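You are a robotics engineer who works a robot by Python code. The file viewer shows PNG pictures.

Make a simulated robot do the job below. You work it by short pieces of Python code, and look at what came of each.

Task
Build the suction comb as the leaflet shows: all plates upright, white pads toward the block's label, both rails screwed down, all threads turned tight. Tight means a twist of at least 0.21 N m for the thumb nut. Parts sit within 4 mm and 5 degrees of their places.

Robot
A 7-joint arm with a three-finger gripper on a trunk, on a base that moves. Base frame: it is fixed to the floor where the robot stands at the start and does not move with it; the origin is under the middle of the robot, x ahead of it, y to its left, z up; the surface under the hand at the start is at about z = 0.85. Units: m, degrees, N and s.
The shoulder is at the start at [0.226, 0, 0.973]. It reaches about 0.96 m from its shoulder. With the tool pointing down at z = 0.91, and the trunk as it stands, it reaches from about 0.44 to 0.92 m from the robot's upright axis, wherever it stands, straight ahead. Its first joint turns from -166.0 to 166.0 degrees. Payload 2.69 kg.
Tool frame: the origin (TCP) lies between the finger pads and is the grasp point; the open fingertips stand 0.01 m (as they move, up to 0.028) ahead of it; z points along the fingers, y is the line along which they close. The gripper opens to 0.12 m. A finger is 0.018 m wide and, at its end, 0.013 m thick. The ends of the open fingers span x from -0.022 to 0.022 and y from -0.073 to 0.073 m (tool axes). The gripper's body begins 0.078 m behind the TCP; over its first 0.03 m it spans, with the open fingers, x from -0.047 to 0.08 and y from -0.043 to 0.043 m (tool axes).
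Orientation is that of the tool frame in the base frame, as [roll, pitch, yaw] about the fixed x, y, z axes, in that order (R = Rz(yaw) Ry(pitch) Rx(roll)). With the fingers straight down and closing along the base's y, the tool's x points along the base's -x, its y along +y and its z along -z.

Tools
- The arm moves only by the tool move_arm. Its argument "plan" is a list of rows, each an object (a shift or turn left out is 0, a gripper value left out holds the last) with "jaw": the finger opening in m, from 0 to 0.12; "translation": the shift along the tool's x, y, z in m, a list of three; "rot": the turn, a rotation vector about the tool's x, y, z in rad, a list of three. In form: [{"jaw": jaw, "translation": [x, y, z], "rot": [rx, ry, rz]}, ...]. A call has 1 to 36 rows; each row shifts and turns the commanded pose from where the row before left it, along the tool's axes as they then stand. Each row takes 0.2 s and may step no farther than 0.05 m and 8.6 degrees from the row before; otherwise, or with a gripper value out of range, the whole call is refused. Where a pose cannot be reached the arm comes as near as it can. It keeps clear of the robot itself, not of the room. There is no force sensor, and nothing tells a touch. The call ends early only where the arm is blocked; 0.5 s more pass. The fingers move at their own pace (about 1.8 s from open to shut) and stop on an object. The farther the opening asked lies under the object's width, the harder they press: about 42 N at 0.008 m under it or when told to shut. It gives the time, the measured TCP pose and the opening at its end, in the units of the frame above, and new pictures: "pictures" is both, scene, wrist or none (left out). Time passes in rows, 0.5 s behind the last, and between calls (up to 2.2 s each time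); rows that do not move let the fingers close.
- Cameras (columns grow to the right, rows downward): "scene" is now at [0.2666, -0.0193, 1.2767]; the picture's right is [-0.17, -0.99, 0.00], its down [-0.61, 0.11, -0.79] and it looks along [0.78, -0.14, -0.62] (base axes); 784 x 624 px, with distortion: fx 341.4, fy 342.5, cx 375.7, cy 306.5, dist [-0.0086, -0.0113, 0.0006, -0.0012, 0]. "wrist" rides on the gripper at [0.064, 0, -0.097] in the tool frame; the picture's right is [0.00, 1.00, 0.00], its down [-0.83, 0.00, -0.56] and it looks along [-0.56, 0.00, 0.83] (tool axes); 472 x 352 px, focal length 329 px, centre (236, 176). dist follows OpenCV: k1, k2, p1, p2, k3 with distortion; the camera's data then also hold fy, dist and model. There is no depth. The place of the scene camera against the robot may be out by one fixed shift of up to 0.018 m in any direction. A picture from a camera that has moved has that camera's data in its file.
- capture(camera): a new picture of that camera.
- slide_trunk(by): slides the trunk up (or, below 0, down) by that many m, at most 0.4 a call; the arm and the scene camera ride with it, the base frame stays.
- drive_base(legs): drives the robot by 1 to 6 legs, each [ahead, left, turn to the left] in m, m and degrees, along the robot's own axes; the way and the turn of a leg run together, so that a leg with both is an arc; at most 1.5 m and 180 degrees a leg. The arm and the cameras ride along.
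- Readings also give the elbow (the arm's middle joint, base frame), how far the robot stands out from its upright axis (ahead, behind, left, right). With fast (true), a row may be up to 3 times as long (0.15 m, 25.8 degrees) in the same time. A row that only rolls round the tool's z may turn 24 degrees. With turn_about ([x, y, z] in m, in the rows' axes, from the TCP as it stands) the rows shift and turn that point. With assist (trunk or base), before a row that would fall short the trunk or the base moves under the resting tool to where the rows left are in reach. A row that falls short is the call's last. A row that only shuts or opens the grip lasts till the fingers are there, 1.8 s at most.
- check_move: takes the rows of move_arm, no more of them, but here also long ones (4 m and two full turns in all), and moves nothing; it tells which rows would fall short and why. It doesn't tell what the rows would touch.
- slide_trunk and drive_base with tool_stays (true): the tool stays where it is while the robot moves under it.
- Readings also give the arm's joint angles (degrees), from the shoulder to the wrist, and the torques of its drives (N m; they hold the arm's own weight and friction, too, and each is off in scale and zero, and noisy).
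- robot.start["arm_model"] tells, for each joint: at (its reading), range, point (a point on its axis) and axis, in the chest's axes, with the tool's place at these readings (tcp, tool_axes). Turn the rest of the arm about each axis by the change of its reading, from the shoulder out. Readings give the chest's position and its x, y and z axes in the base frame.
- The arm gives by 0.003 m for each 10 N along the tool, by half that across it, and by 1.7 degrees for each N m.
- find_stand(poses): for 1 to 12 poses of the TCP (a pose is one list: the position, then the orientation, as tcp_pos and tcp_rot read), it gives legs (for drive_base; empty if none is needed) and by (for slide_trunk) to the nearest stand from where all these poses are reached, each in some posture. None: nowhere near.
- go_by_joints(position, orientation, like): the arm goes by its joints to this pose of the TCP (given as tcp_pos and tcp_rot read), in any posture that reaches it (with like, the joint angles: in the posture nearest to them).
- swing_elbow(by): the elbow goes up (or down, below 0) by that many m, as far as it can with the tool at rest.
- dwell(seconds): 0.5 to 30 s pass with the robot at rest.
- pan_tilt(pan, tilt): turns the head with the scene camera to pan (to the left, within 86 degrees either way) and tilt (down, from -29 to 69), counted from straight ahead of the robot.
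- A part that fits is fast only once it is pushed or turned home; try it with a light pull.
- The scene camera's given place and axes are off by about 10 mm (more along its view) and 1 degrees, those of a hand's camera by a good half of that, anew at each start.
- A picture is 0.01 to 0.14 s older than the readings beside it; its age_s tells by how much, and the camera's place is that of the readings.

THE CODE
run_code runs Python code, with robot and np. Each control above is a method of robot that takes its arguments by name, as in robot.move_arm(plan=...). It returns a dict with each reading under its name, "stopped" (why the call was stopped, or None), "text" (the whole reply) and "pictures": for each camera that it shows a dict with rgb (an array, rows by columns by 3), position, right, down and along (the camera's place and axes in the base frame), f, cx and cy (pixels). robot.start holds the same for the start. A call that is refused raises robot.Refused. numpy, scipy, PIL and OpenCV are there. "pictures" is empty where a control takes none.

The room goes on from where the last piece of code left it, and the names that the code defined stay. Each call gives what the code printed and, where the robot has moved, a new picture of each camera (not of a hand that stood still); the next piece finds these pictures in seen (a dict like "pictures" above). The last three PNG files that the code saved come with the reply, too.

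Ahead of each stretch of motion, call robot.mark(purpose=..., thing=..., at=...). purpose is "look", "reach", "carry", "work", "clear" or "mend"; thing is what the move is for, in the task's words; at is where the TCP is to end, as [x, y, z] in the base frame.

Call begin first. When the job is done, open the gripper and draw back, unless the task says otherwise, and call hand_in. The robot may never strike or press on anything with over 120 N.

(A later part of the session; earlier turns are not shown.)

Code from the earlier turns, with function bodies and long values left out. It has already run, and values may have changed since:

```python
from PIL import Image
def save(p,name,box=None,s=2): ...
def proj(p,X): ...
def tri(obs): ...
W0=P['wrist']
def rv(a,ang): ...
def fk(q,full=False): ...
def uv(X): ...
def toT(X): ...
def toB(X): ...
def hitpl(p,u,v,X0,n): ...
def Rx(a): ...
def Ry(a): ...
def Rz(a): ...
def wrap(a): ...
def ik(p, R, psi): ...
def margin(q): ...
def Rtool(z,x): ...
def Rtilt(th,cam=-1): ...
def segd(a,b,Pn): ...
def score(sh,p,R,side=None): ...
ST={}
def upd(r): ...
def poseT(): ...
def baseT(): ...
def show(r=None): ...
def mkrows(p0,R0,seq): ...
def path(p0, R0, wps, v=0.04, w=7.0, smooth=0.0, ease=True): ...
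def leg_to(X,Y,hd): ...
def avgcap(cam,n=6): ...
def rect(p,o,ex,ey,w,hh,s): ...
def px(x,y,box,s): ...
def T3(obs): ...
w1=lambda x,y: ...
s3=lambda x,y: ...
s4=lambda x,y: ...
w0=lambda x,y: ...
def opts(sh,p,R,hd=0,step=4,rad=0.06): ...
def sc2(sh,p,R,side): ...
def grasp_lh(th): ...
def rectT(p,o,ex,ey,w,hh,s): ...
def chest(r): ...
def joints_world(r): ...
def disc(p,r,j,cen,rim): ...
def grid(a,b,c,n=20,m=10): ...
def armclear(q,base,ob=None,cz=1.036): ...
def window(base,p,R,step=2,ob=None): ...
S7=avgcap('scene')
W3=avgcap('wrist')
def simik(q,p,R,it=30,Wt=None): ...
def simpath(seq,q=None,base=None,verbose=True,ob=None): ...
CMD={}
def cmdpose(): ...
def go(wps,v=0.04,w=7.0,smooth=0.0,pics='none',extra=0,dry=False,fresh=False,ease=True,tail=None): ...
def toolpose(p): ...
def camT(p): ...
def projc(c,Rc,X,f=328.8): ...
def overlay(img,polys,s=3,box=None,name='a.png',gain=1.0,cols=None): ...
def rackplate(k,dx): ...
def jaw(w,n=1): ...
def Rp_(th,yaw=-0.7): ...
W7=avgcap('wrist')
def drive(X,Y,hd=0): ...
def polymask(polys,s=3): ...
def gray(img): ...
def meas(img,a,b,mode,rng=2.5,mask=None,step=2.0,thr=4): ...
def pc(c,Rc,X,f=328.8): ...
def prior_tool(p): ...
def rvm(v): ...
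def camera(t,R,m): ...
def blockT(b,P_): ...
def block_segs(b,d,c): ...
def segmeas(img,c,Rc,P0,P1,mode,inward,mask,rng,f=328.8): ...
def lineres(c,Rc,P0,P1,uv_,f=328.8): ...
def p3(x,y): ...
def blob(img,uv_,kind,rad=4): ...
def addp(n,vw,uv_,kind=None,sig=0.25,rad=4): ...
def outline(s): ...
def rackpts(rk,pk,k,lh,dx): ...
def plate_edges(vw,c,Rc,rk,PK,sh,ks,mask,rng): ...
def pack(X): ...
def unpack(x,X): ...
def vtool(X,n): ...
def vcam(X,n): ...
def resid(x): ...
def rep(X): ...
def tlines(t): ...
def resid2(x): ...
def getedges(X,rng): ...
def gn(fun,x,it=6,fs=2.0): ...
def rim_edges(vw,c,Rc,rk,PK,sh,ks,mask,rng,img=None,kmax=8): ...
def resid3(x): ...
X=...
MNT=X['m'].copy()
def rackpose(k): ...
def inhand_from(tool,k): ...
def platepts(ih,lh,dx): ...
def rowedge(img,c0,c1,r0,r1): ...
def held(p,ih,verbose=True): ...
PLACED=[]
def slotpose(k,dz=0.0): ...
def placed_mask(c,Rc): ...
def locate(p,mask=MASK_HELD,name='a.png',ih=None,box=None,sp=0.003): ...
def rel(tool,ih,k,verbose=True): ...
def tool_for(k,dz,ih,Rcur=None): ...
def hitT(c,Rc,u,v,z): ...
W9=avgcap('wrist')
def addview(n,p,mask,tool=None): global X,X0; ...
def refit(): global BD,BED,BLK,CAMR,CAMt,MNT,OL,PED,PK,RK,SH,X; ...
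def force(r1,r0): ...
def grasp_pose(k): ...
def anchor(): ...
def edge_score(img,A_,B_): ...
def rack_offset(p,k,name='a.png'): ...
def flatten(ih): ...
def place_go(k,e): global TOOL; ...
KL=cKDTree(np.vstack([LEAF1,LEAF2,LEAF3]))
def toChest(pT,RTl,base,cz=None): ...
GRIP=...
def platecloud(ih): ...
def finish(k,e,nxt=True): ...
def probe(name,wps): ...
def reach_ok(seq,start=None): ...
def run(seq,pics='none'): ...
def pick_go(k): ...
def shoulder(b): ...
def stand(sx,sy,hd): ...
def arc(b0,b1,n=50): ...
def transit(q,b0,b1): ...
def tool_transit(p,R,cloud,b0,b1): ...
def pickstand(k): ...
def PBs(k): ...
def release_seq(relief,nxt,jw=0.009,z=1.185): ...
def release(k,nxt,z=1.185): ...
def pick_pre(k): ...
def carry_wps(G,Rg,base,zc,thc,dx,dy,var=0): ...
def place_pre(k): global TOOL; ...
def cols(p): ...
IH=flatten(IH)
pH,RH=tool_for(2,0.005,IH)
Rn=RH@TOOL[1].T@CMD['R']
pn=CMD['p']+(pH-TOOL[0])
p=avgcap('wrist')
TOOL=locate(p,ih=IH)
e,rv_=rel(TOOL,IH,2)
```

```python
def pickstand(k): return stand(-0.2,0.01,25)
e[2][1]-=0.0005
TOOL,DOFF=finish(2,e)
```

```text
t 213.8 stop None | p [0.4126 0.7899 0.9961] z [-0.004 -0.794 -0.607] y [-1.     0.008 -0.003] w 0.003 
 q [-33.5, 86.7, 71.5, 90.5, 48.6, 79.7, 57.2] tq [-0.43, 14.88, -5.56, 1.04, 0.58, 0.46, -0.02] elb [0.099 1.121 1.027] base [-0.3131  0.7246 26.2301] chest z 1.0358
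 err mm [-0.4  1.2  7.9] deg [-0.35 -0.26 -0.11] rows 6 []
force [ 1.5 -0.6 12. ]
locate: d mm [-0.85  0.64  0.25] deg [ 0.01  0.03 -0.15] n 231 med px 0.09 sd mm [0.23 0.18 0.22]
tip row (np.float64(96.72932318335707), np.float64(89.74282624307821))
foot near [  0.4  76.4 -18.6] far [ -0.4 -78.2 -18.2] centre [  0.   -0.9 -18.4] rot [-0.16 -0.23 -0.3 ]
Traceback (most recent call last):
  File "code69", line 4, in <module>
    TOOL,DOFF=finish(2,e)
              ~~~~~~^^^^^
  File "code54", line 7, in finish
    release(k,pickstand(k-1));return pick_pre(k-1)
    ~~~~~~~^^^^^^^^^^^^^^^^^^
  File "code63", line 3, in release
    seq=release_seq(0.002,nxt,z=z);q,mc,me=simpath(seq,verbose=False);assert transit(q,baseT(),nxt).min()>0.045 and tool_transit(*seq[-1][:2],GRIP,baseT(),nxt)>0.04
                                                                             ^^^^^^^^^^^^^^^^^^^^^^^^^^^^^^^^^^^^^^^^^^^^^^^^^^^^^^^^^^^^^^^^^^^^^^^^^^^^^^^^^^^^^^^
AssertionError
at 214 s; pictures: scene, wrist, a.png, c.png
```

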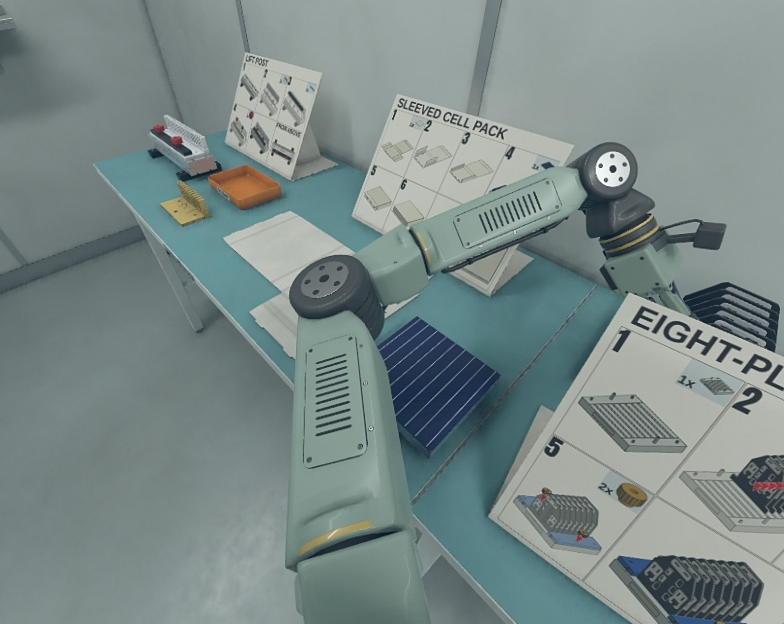

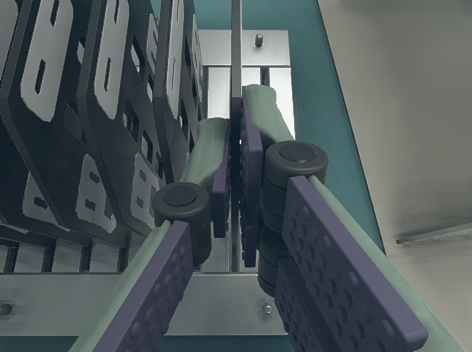

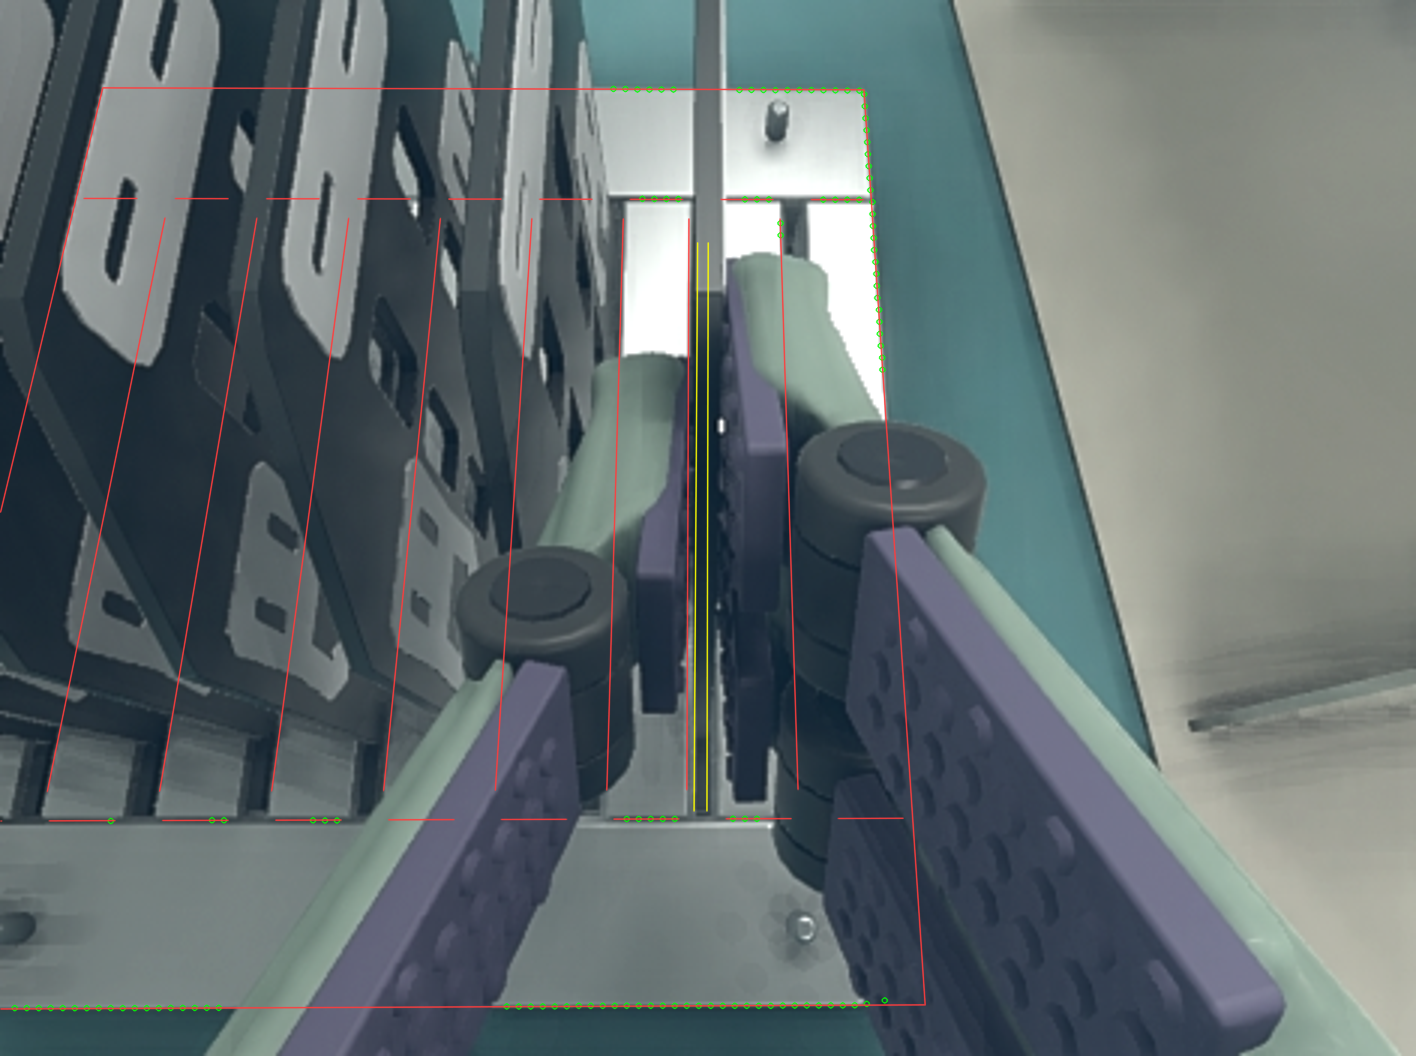

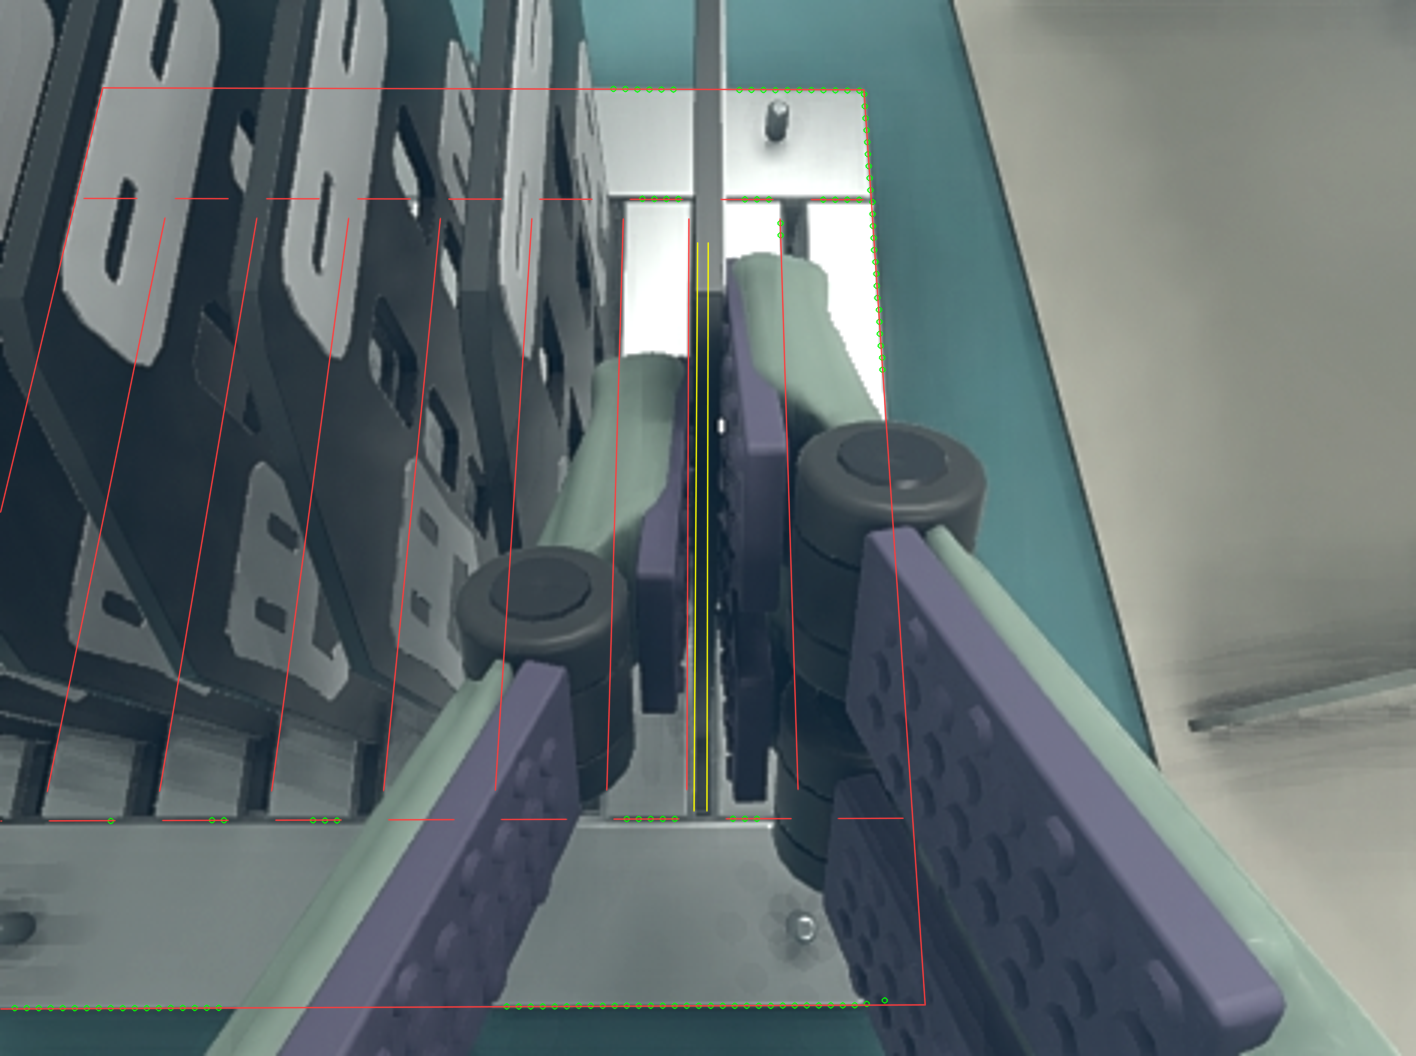

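```python
def release(k,nxt,z=1.185,relief=0.002):
    seq=release_seq(relief,nxt,z=z);q,mc,me=simpath(seq,verbose=False);a,b_=transit(q,baseT(),nxt).min(),tool_transit(*seq[-1][:2],GRIP,baseT(),nxt);print(a,b_);assert a>0.045 and b_>0.04
    robot.mark(purpose="clear", thing="plate", at=[float(x) for x in toB(seq[-1][0])])
    run(seq);PLACED.append(k);p=avgcap('wrist');ST['aft']=p;save(p,'b.png',(0,0,300,130),4)
    assert transit(ST['q'],baseT(),nxt).min()>0.045
release(2,pickstand(1),1.197,0.0035)
TOOL,DOFF=pick_pre(1)
```

```text
0.13133880347393584 0.049978819123660104
t 216.5 stop None | p [0.3862 0.9044 1.2004] z [ 0.003 -0.26  -0.965] y [-1.    -0.013 -0.   ] w 0.0157 
 q [-28.3, 120.9, 68.3, 64.2, 52.8, 114.0, 60.3] tq [0.33, 17.84, -7.42, -2.81, -0.35, -0.02, -0.02] elb [0.094 1.048 1.235] base [-0.3131  0.7246 26.2301] chest z 1.0384
 err mm [-0.5 -0.1  3.4] deg [-0.1 -0.   0.2] rows 11 []
t 222.4 stop None | p [0.3033 0.0661 1.2011] z [-0.005 -0.259 -0.966] y [-1.     0.014  0.002] w 0.0157 
 q [-28.3, 120.9, 68.4, 64.2, 52.8, 113.9, 60.3] tq [0.01, 17.13, -7.8, -2.71, -0.48, -0.1, -0.01] elb [0.015 0.219 1.233] base [-0.3997 -0.0953 24.5301] chest z 1.0384
[]
 err mm [-1.7  2.3  4.1] deg [0.   0.1  0.37]
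t 225.0 stop None | p [0.1115 0.2386 1.0159] z [ 0.01   0.618 -0.786] y [-1.     0.015 -0.001] w 0.0157 
 q [-69.3, 119.8, 71.6, 131.7, 85.9, 107.0, 52.8] tq [0.29, 10.82, -7.38, -4.37, 0.75, 0.81, -0.02] elb [-0.183  0.303  1.228] base [-0.3997 -0.0955 24.5301] chest z 1.0384
 err mm [-0.2 -0.7  1.9] deg [ 0.2  -0.08  0.04] rows 11 []
plate offset mm 0.0 tool-cmd [ 0.1 -0.2  2.1]
at 225 s; pictures: scene, wrist, b.png, a.png
```

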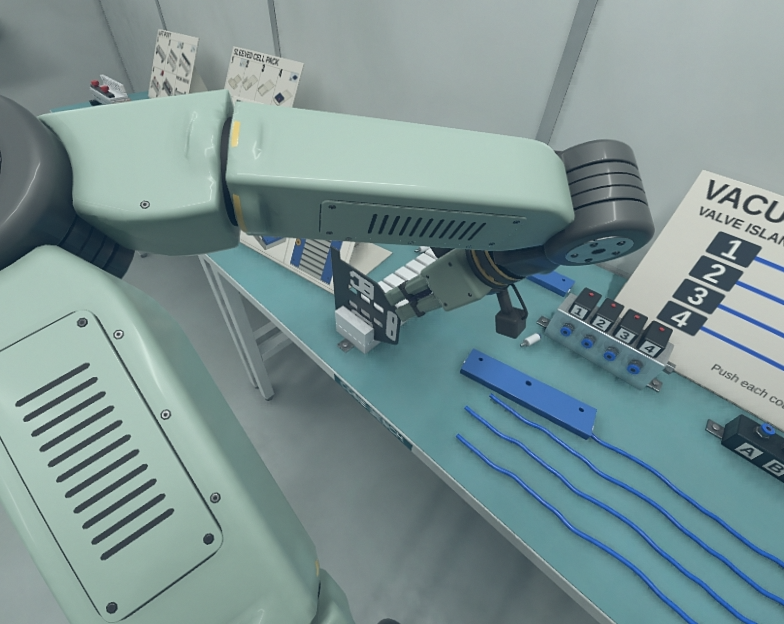

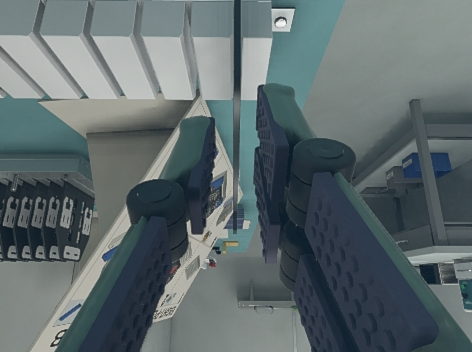

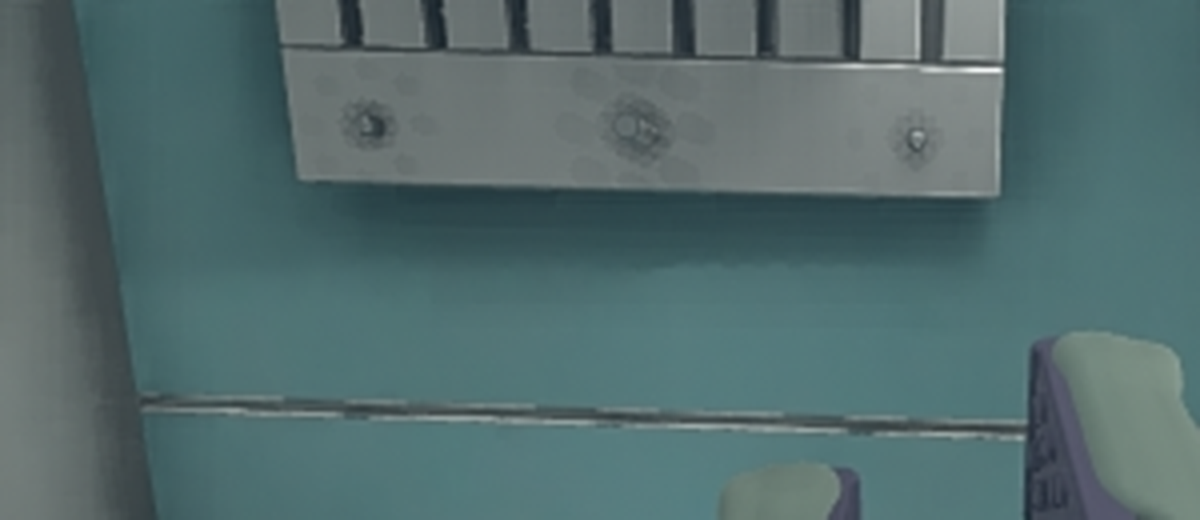

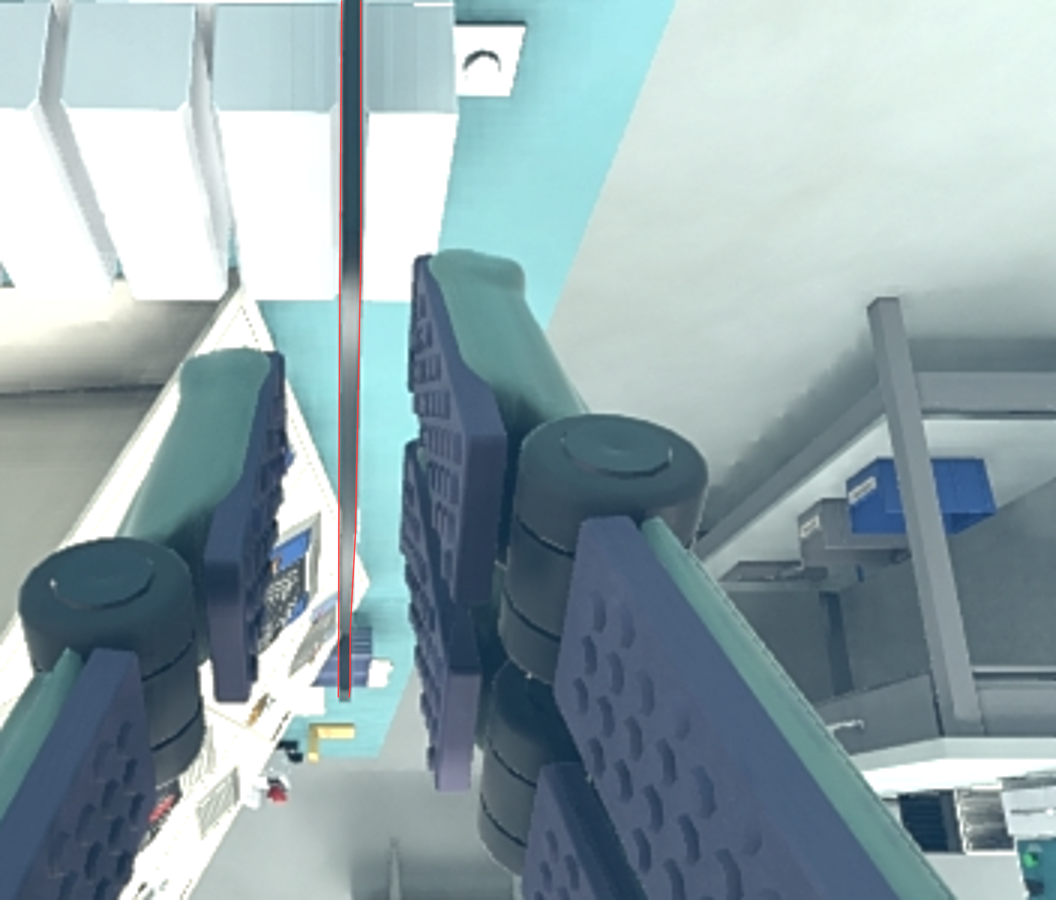

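```python
Wc2=ST['carry'];Waft2=ST['aft']
IH=flatten(pick_go(1));Wc1=ST['carry']
e,rv_=place_pre(1)
```

```text
transit 0 [0.1194 0.0928 0.1024 0.1866] 0.07574765036286794 0.11703889772247206 1.4003542817086406e-05 [-25. 115.  67.  55.  44. 109.  61.]
t 227.6 stop None | p [0.1139 0.2715 0.9886] z [ 0.007  0.617 -0.787] y [-1.     0.012  0.001] w 0.0033 
 q [-71.8, 117.2, 76.4, 131.5, 92.0, 103.8, 56.0] tq [-0.21, 11.26, -8.61, -4.6, 0.9, 0.66, 0.03] elb [-0.198  0.314  1.21 ] base [-0.3997 -0.0955 24.5301] chest z 1.0384
 err mm [ 1.9 -0.7  2.3] deg [0.1  0.08 0.17] rows 6 []
TCP in plate [-0.0004  0.0548  0.1323]
t 231.3 stop None | p [0.3352 0.0477 1.2153] z [-0.006 -0.571 -0.821] y [-1.    0.01 -0.  ] w 0.0033 
 q [-24.1, 114.8, 65.0, 53.9, 45.5, 110.7, 60.1] tq [-0.34, 19.52, -8.02, -0.83, -0.88, -0.52, -0.06] elb [0.044 0.218 1.201] base [-0.3997 -0.0955 24.5301] chest z 1.0379
 err mm [ 0.2 -0.   5.3] deg [ 0.2  -0.    0.13] rows 16 []
held: d mm [0.05 0.39 0.84] deg [0.54 0.01 0.01] rows 266.4 88.0 res [-0.3  0.1] n [74, 19, 19] rms [np.float64(0.23), np.float64(0.17), np.float64(0.17)]
actual transit [0.1144 0.0874 0.0999 0.1911]
t 237.2 stop None | p [0.4213 0.8926 1.2134] z [-0.003 -0.572 -0.82 ] y [-1.     0.005 -0.   ] w 0.0033 
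 q [-24.2, 114.8, 65.0, 54.0, 45.5, 110.7, 60.1] tq [0.18, 20.16, -7.72, -0.8, -0.93, -0.48, -0.04] elb [0.125 1.061 1.202] base [-0.3138  0.7403 25.1301] chest z 1.0382
[]
 err mm [1.9 1.4 3.4] deg [ 0.1  -0.   -0.17]
locate: d mm [-0.68  0.47  0.39] deg [-0.02  0.01  0.02] n 143 med px 0.13 sd mm [0.73 0.64 0.46]
gap 0.023505930983849455 leaflet 0.0781717328871953
t 239.5 stop None | p [0.3868 0.7957 1.0273] z [-0.01  -0.791 -0.612] y [-1.     0.011  0.002] w 0.0033 
 q [-36.7, 88.5, 68.8, 95.6, 47.1, 79.5, 52.4] tq [0.56, 17.69, -10.67, 0.13, -1.19, -0.91, -0.06] elb [0.091 1.138 1.039] base [-0.3138  0.7401 25.1301] chest z 1.0365
 err mm [-1.1  2.4  3.6] deg [ 0.21 -0.01 -0.3 ] rows 10 []
locate: d mm [-1.18  0.18  0.01] deg [-0.11  0.   -0.09] n 148 med px 0.15 sd mm [0.3  0.26 0.31]
tip row (np.float64(86.14299660289929), np.float64(89.62264155115885))
foot near [-1.  79.4 13.3] far [ -1.9 -75.2  13.1] centre [-1.4  2.1 13.2] rot [ 0.07 -0.08 -0.3 ]
at 240 s; pictures: scene, wrist, a.png
```

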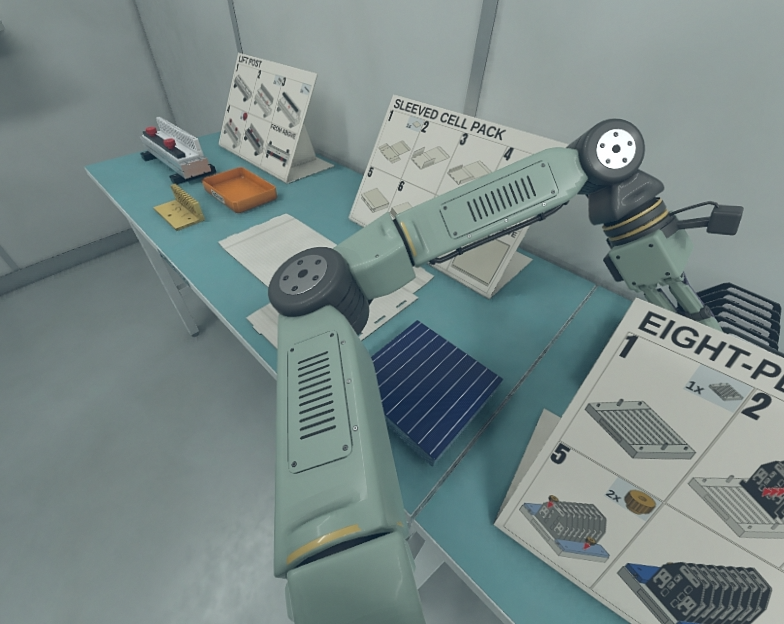

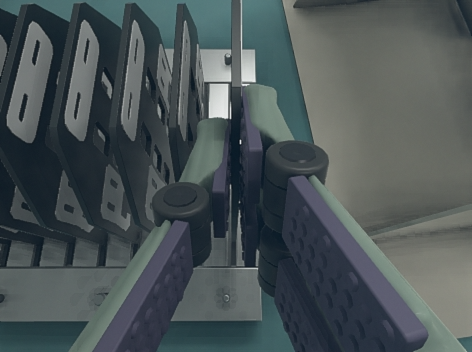

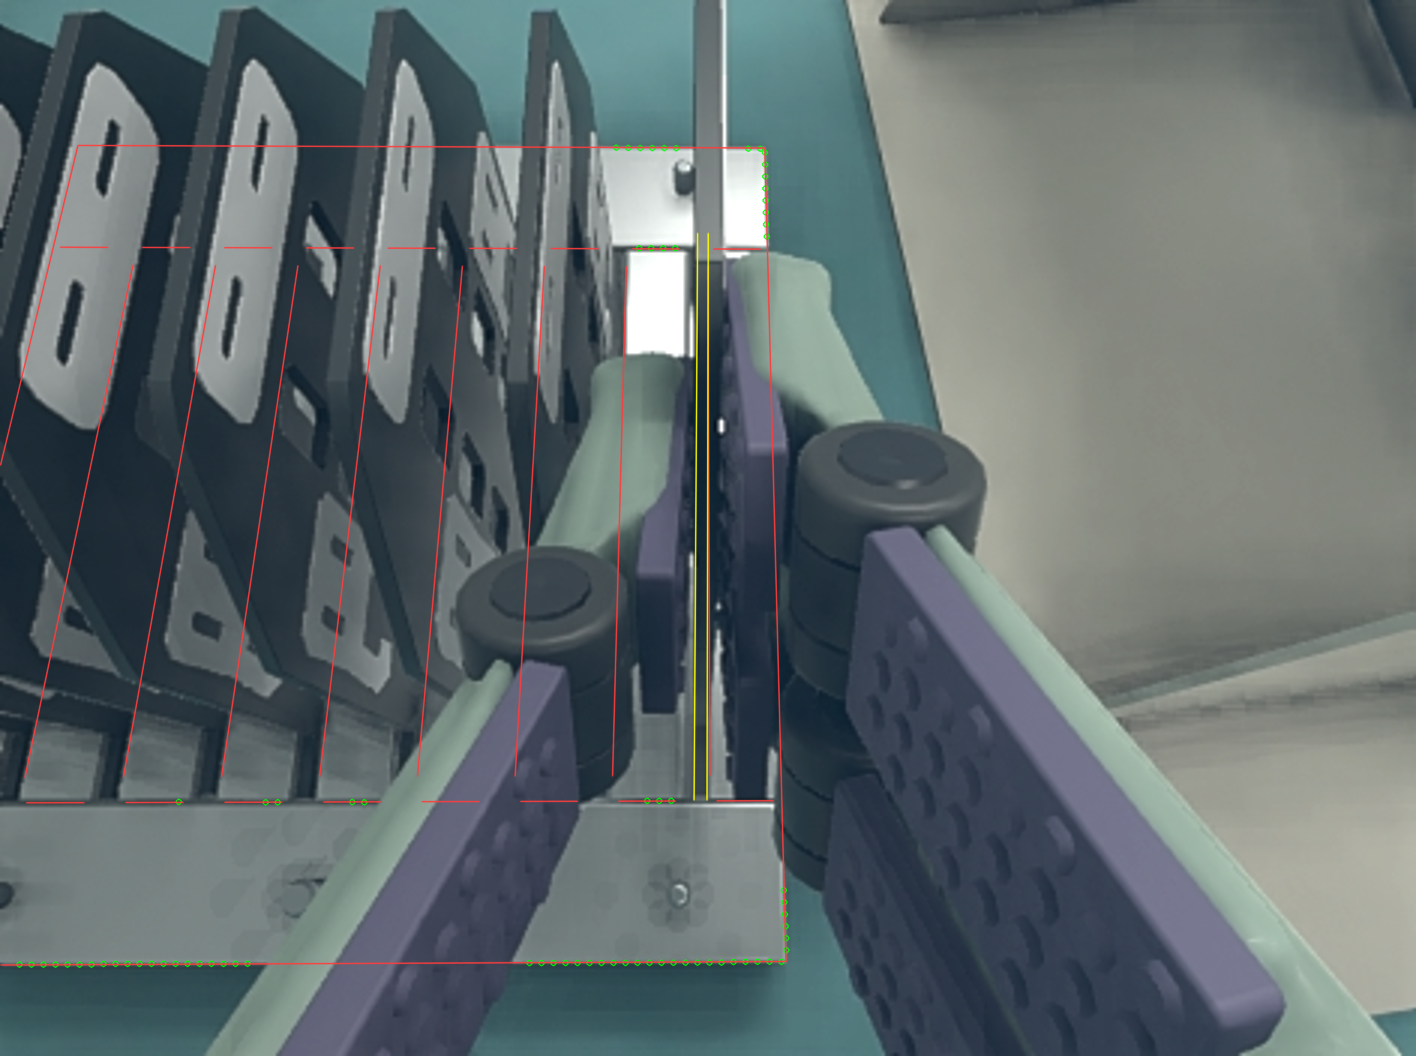

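```python
e[2][1]-=0.0006;e[2][0]*=1.1
e2,_=place_go(1,e);Win1=ST['in']
a=overlay(Wc1['rgb'],[],3,None,'b.png');
```

```text
t 241.1 stop None | p [0.3897 0.7948 0.9933] z [-0.005 -0.794 -0.607] y [-1.     0.006  0.001] w 0.0033 
 q [-37.1, 85.6, 71.3, 96.9, 49.5, 77.7, 53.8] tq [0.28, 14.04, -5.41, 1.02, 0.59, 0.1, 0.11] elb [0.089 1.136 1.018] base [-0.3138  0.7401 25.1301] chest z 1.0371
 err mm [0.5 3.1 5.3] deg [-0.09 -0.07 -0.02] rows 6 []
force [ 0.8  0.1 12.3]
locate: d mm [-0.81 -0.9   0.14] deg [ 0.04 -0.01 -0.15] n 181 med px 0.1 sd mm [0.23 0.18 0.23]
tip row (np.float64(85.95381541111348), np.float64(84.66660837890629))
foot near [  0.8  76.5 -20. ] far [  0.3 -78.1 -19.9] centre [  0.6  -0.8 -20. ] rot [-0.03 -0.1  -0.19]
at 241 s; pictures: scene, wrist, a.png, b.png
```

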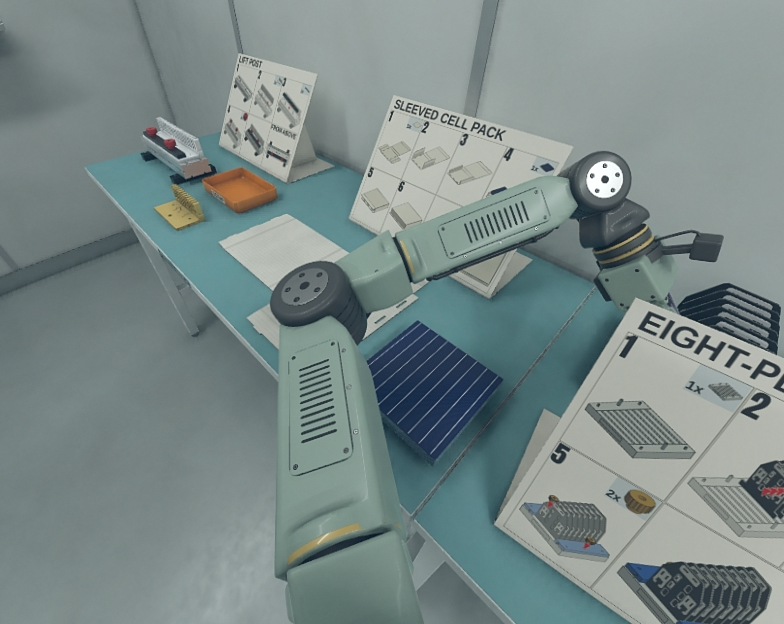

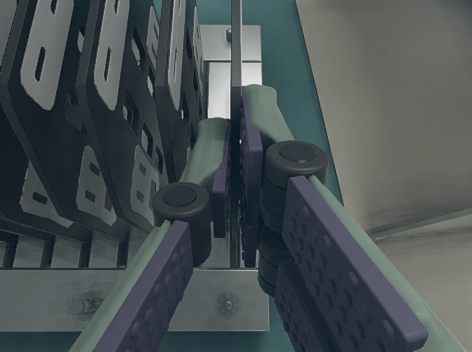

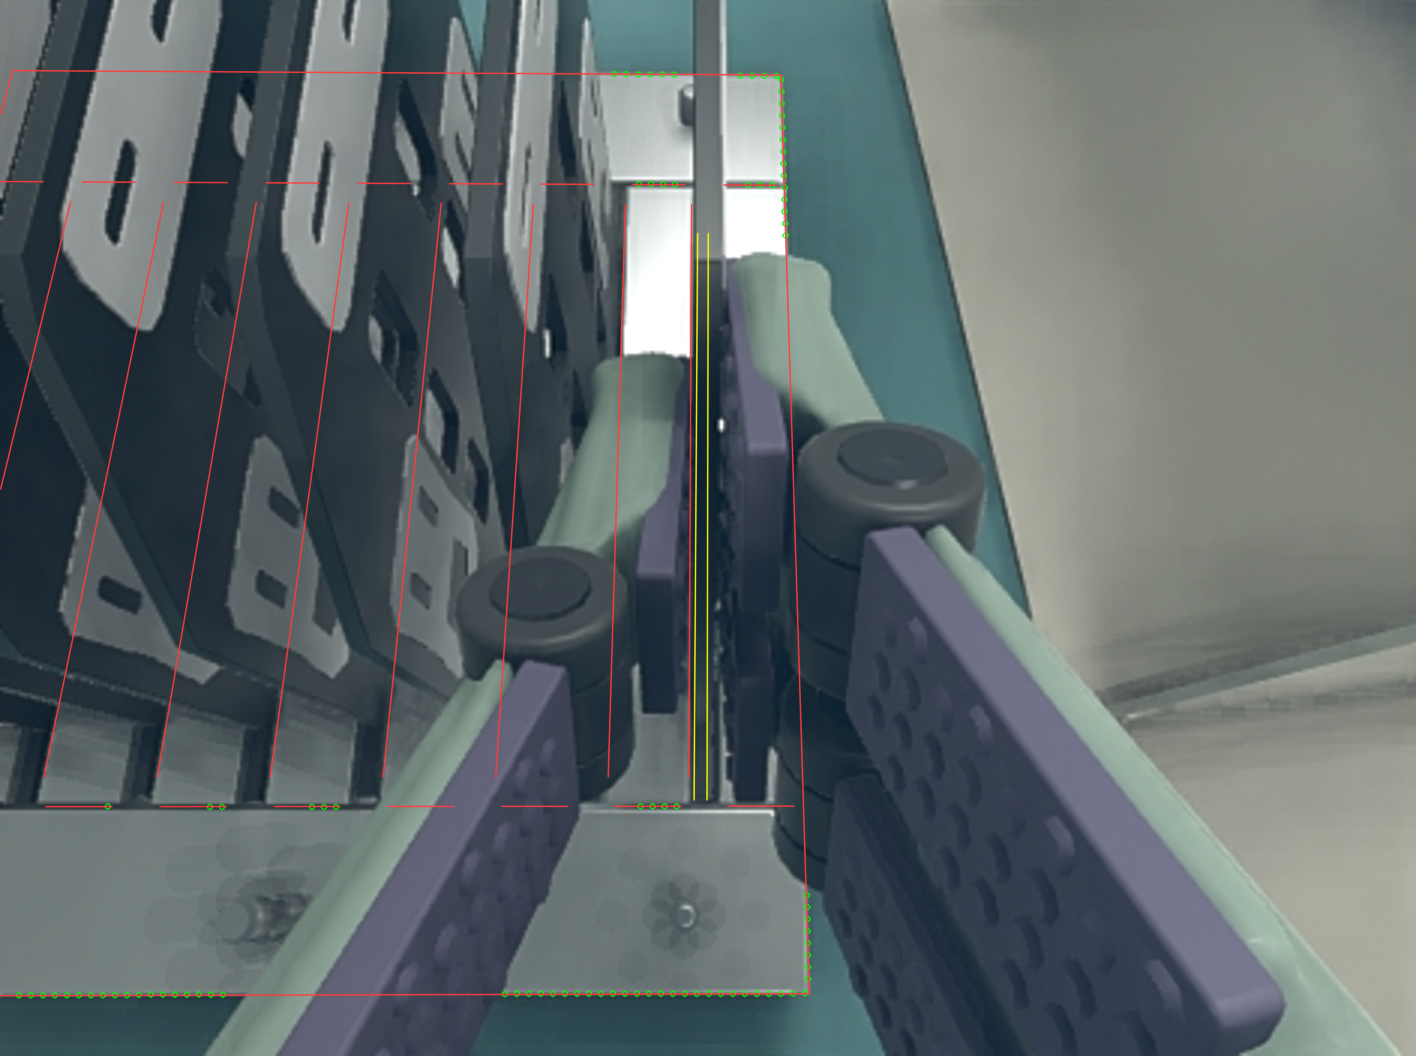

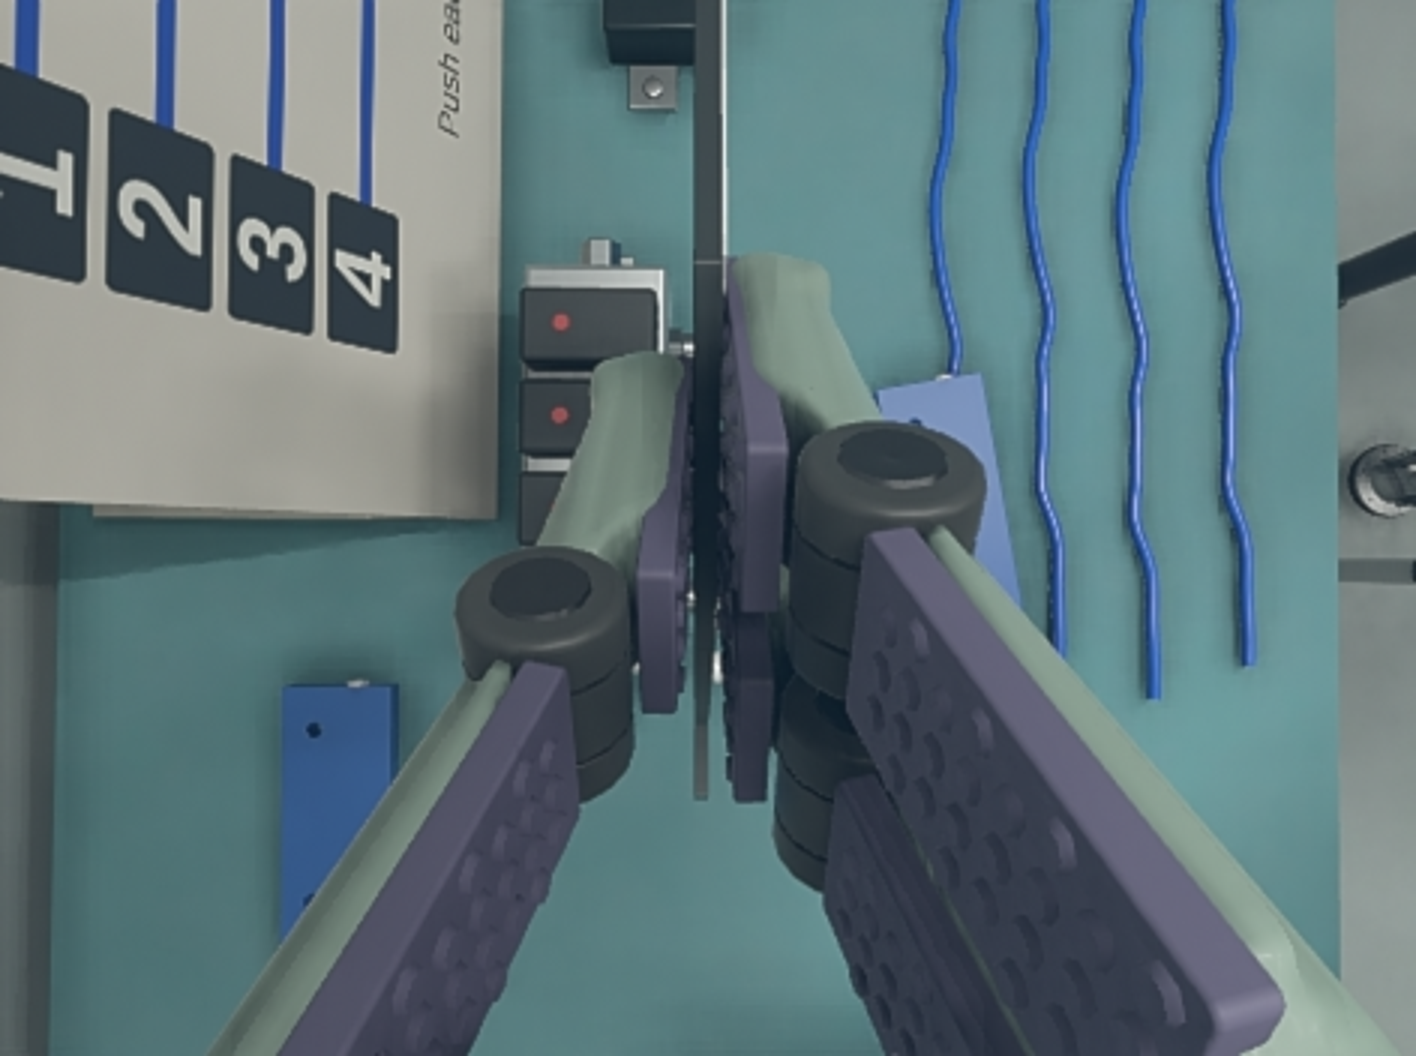

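```python
def camv(p,n=None):
    return vcam(X,n) if n else camera(*prior_tool(p),MNT)
def trit(obs):
    A=np.zeros((3,3));b=np.zeros(3);rs=[]
    for (c,Rc),(u,v) in obs:
        d=Rc@[(u-235.5)/328.8,(v-175.5)/328.8,1];d/=np.linalg.norm(d);M=np.eye(3)-np.outer(d,d);A+=M;b+=M@c;rs.append((c,M))
    Xp=np.linalg.solve(A,b);return Xp.round(4),[round(float(np.linalg.norm(M@(Xp-o))*1000),1) for o,M in rs]
C0,C3,C7=camv(W0,'W0'),camv(W3,'W3'),camv(W7,'W7')
for z in (0.8645,):
    print('rail1 W0 holes',hitT(*C0,*blob(W0['rgb'],p3(458,81),'blue',9),z),hitT(*C0,*blob(W0['rgb'],p3(686,293),'blue',7),z),'corners',hitT(*C0,*p3(702,371),z),hitT(*C0,*p3(820,255),z))
    print('rail1 W7 hole',hitT(*C7,*blob(W7['rgb'],p3(913,331),'blue',5),z),'corners',hitT(*C7,*p3(876,296),z),hitT(*C7,*p3(980,279),z))
    print('rail2 W7 corners',hitT(*C7,*p3(275,596),z),hitT(*C7,*p3(386,596),z))
print('rail1 corner tri',trit([(C3,p3(541,36)),(C7,p3(876,296))]))
print('tube2',[hitT(*C7,*p3(*x),0.854).round(4) for x in ((1058,574),(1058,480),(1043,400))],hitT(*C0,*p3(716,52),0.854))
Image.fromarray(np.hstack([overlay(W7['rgb'],[],6,(270,70,380,230),None),overlay(W7['rgb'],[],6,(80,180,150,340),None),overlay(W0['rgb'],[],6,(190,0,300,160),None)])).save('a.png')
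save(S7,'b.png',(360,335,540,425),9)
Image.fromarray(np.hstack([overlay(ST['hov']['rgb'],[],8,(190,30,290,110),None),overlay(W9['rgb'],[],8,(300,25,440,105),None)])).save('c.png')
```

```text
rail1 W0 holes [0.2226 0.0727 0.8645] [0.21   0.1516 0.8645] corners [0.2206 0.1735 0.8645] [0.1732 0.1649 0.8645]
rail1 W7 hole [ 0.2358 -0.0063  0.8645] corners [ 0.253  -0.0229  0.8645] [ 0.2045 -0.0306  0.8645]
rail2 W7 corners [0.5305 0.1142 0.8645] [0.4797 0.1146 0.8645]
rail1 corner tri (array([ 0.2528, -0.0229,  0.8638]), [0.1, 0.1])
tube2 [array([0.166 , 0.1069, 0.854 ]), array([0.1654, 0.0624, 0.854 ]), array([0.1721, 0.0244, 0.854 ])] [0.1669 0.1073 0.854 ]
at 241 s; pictures: a.png, b.png, c.png
```

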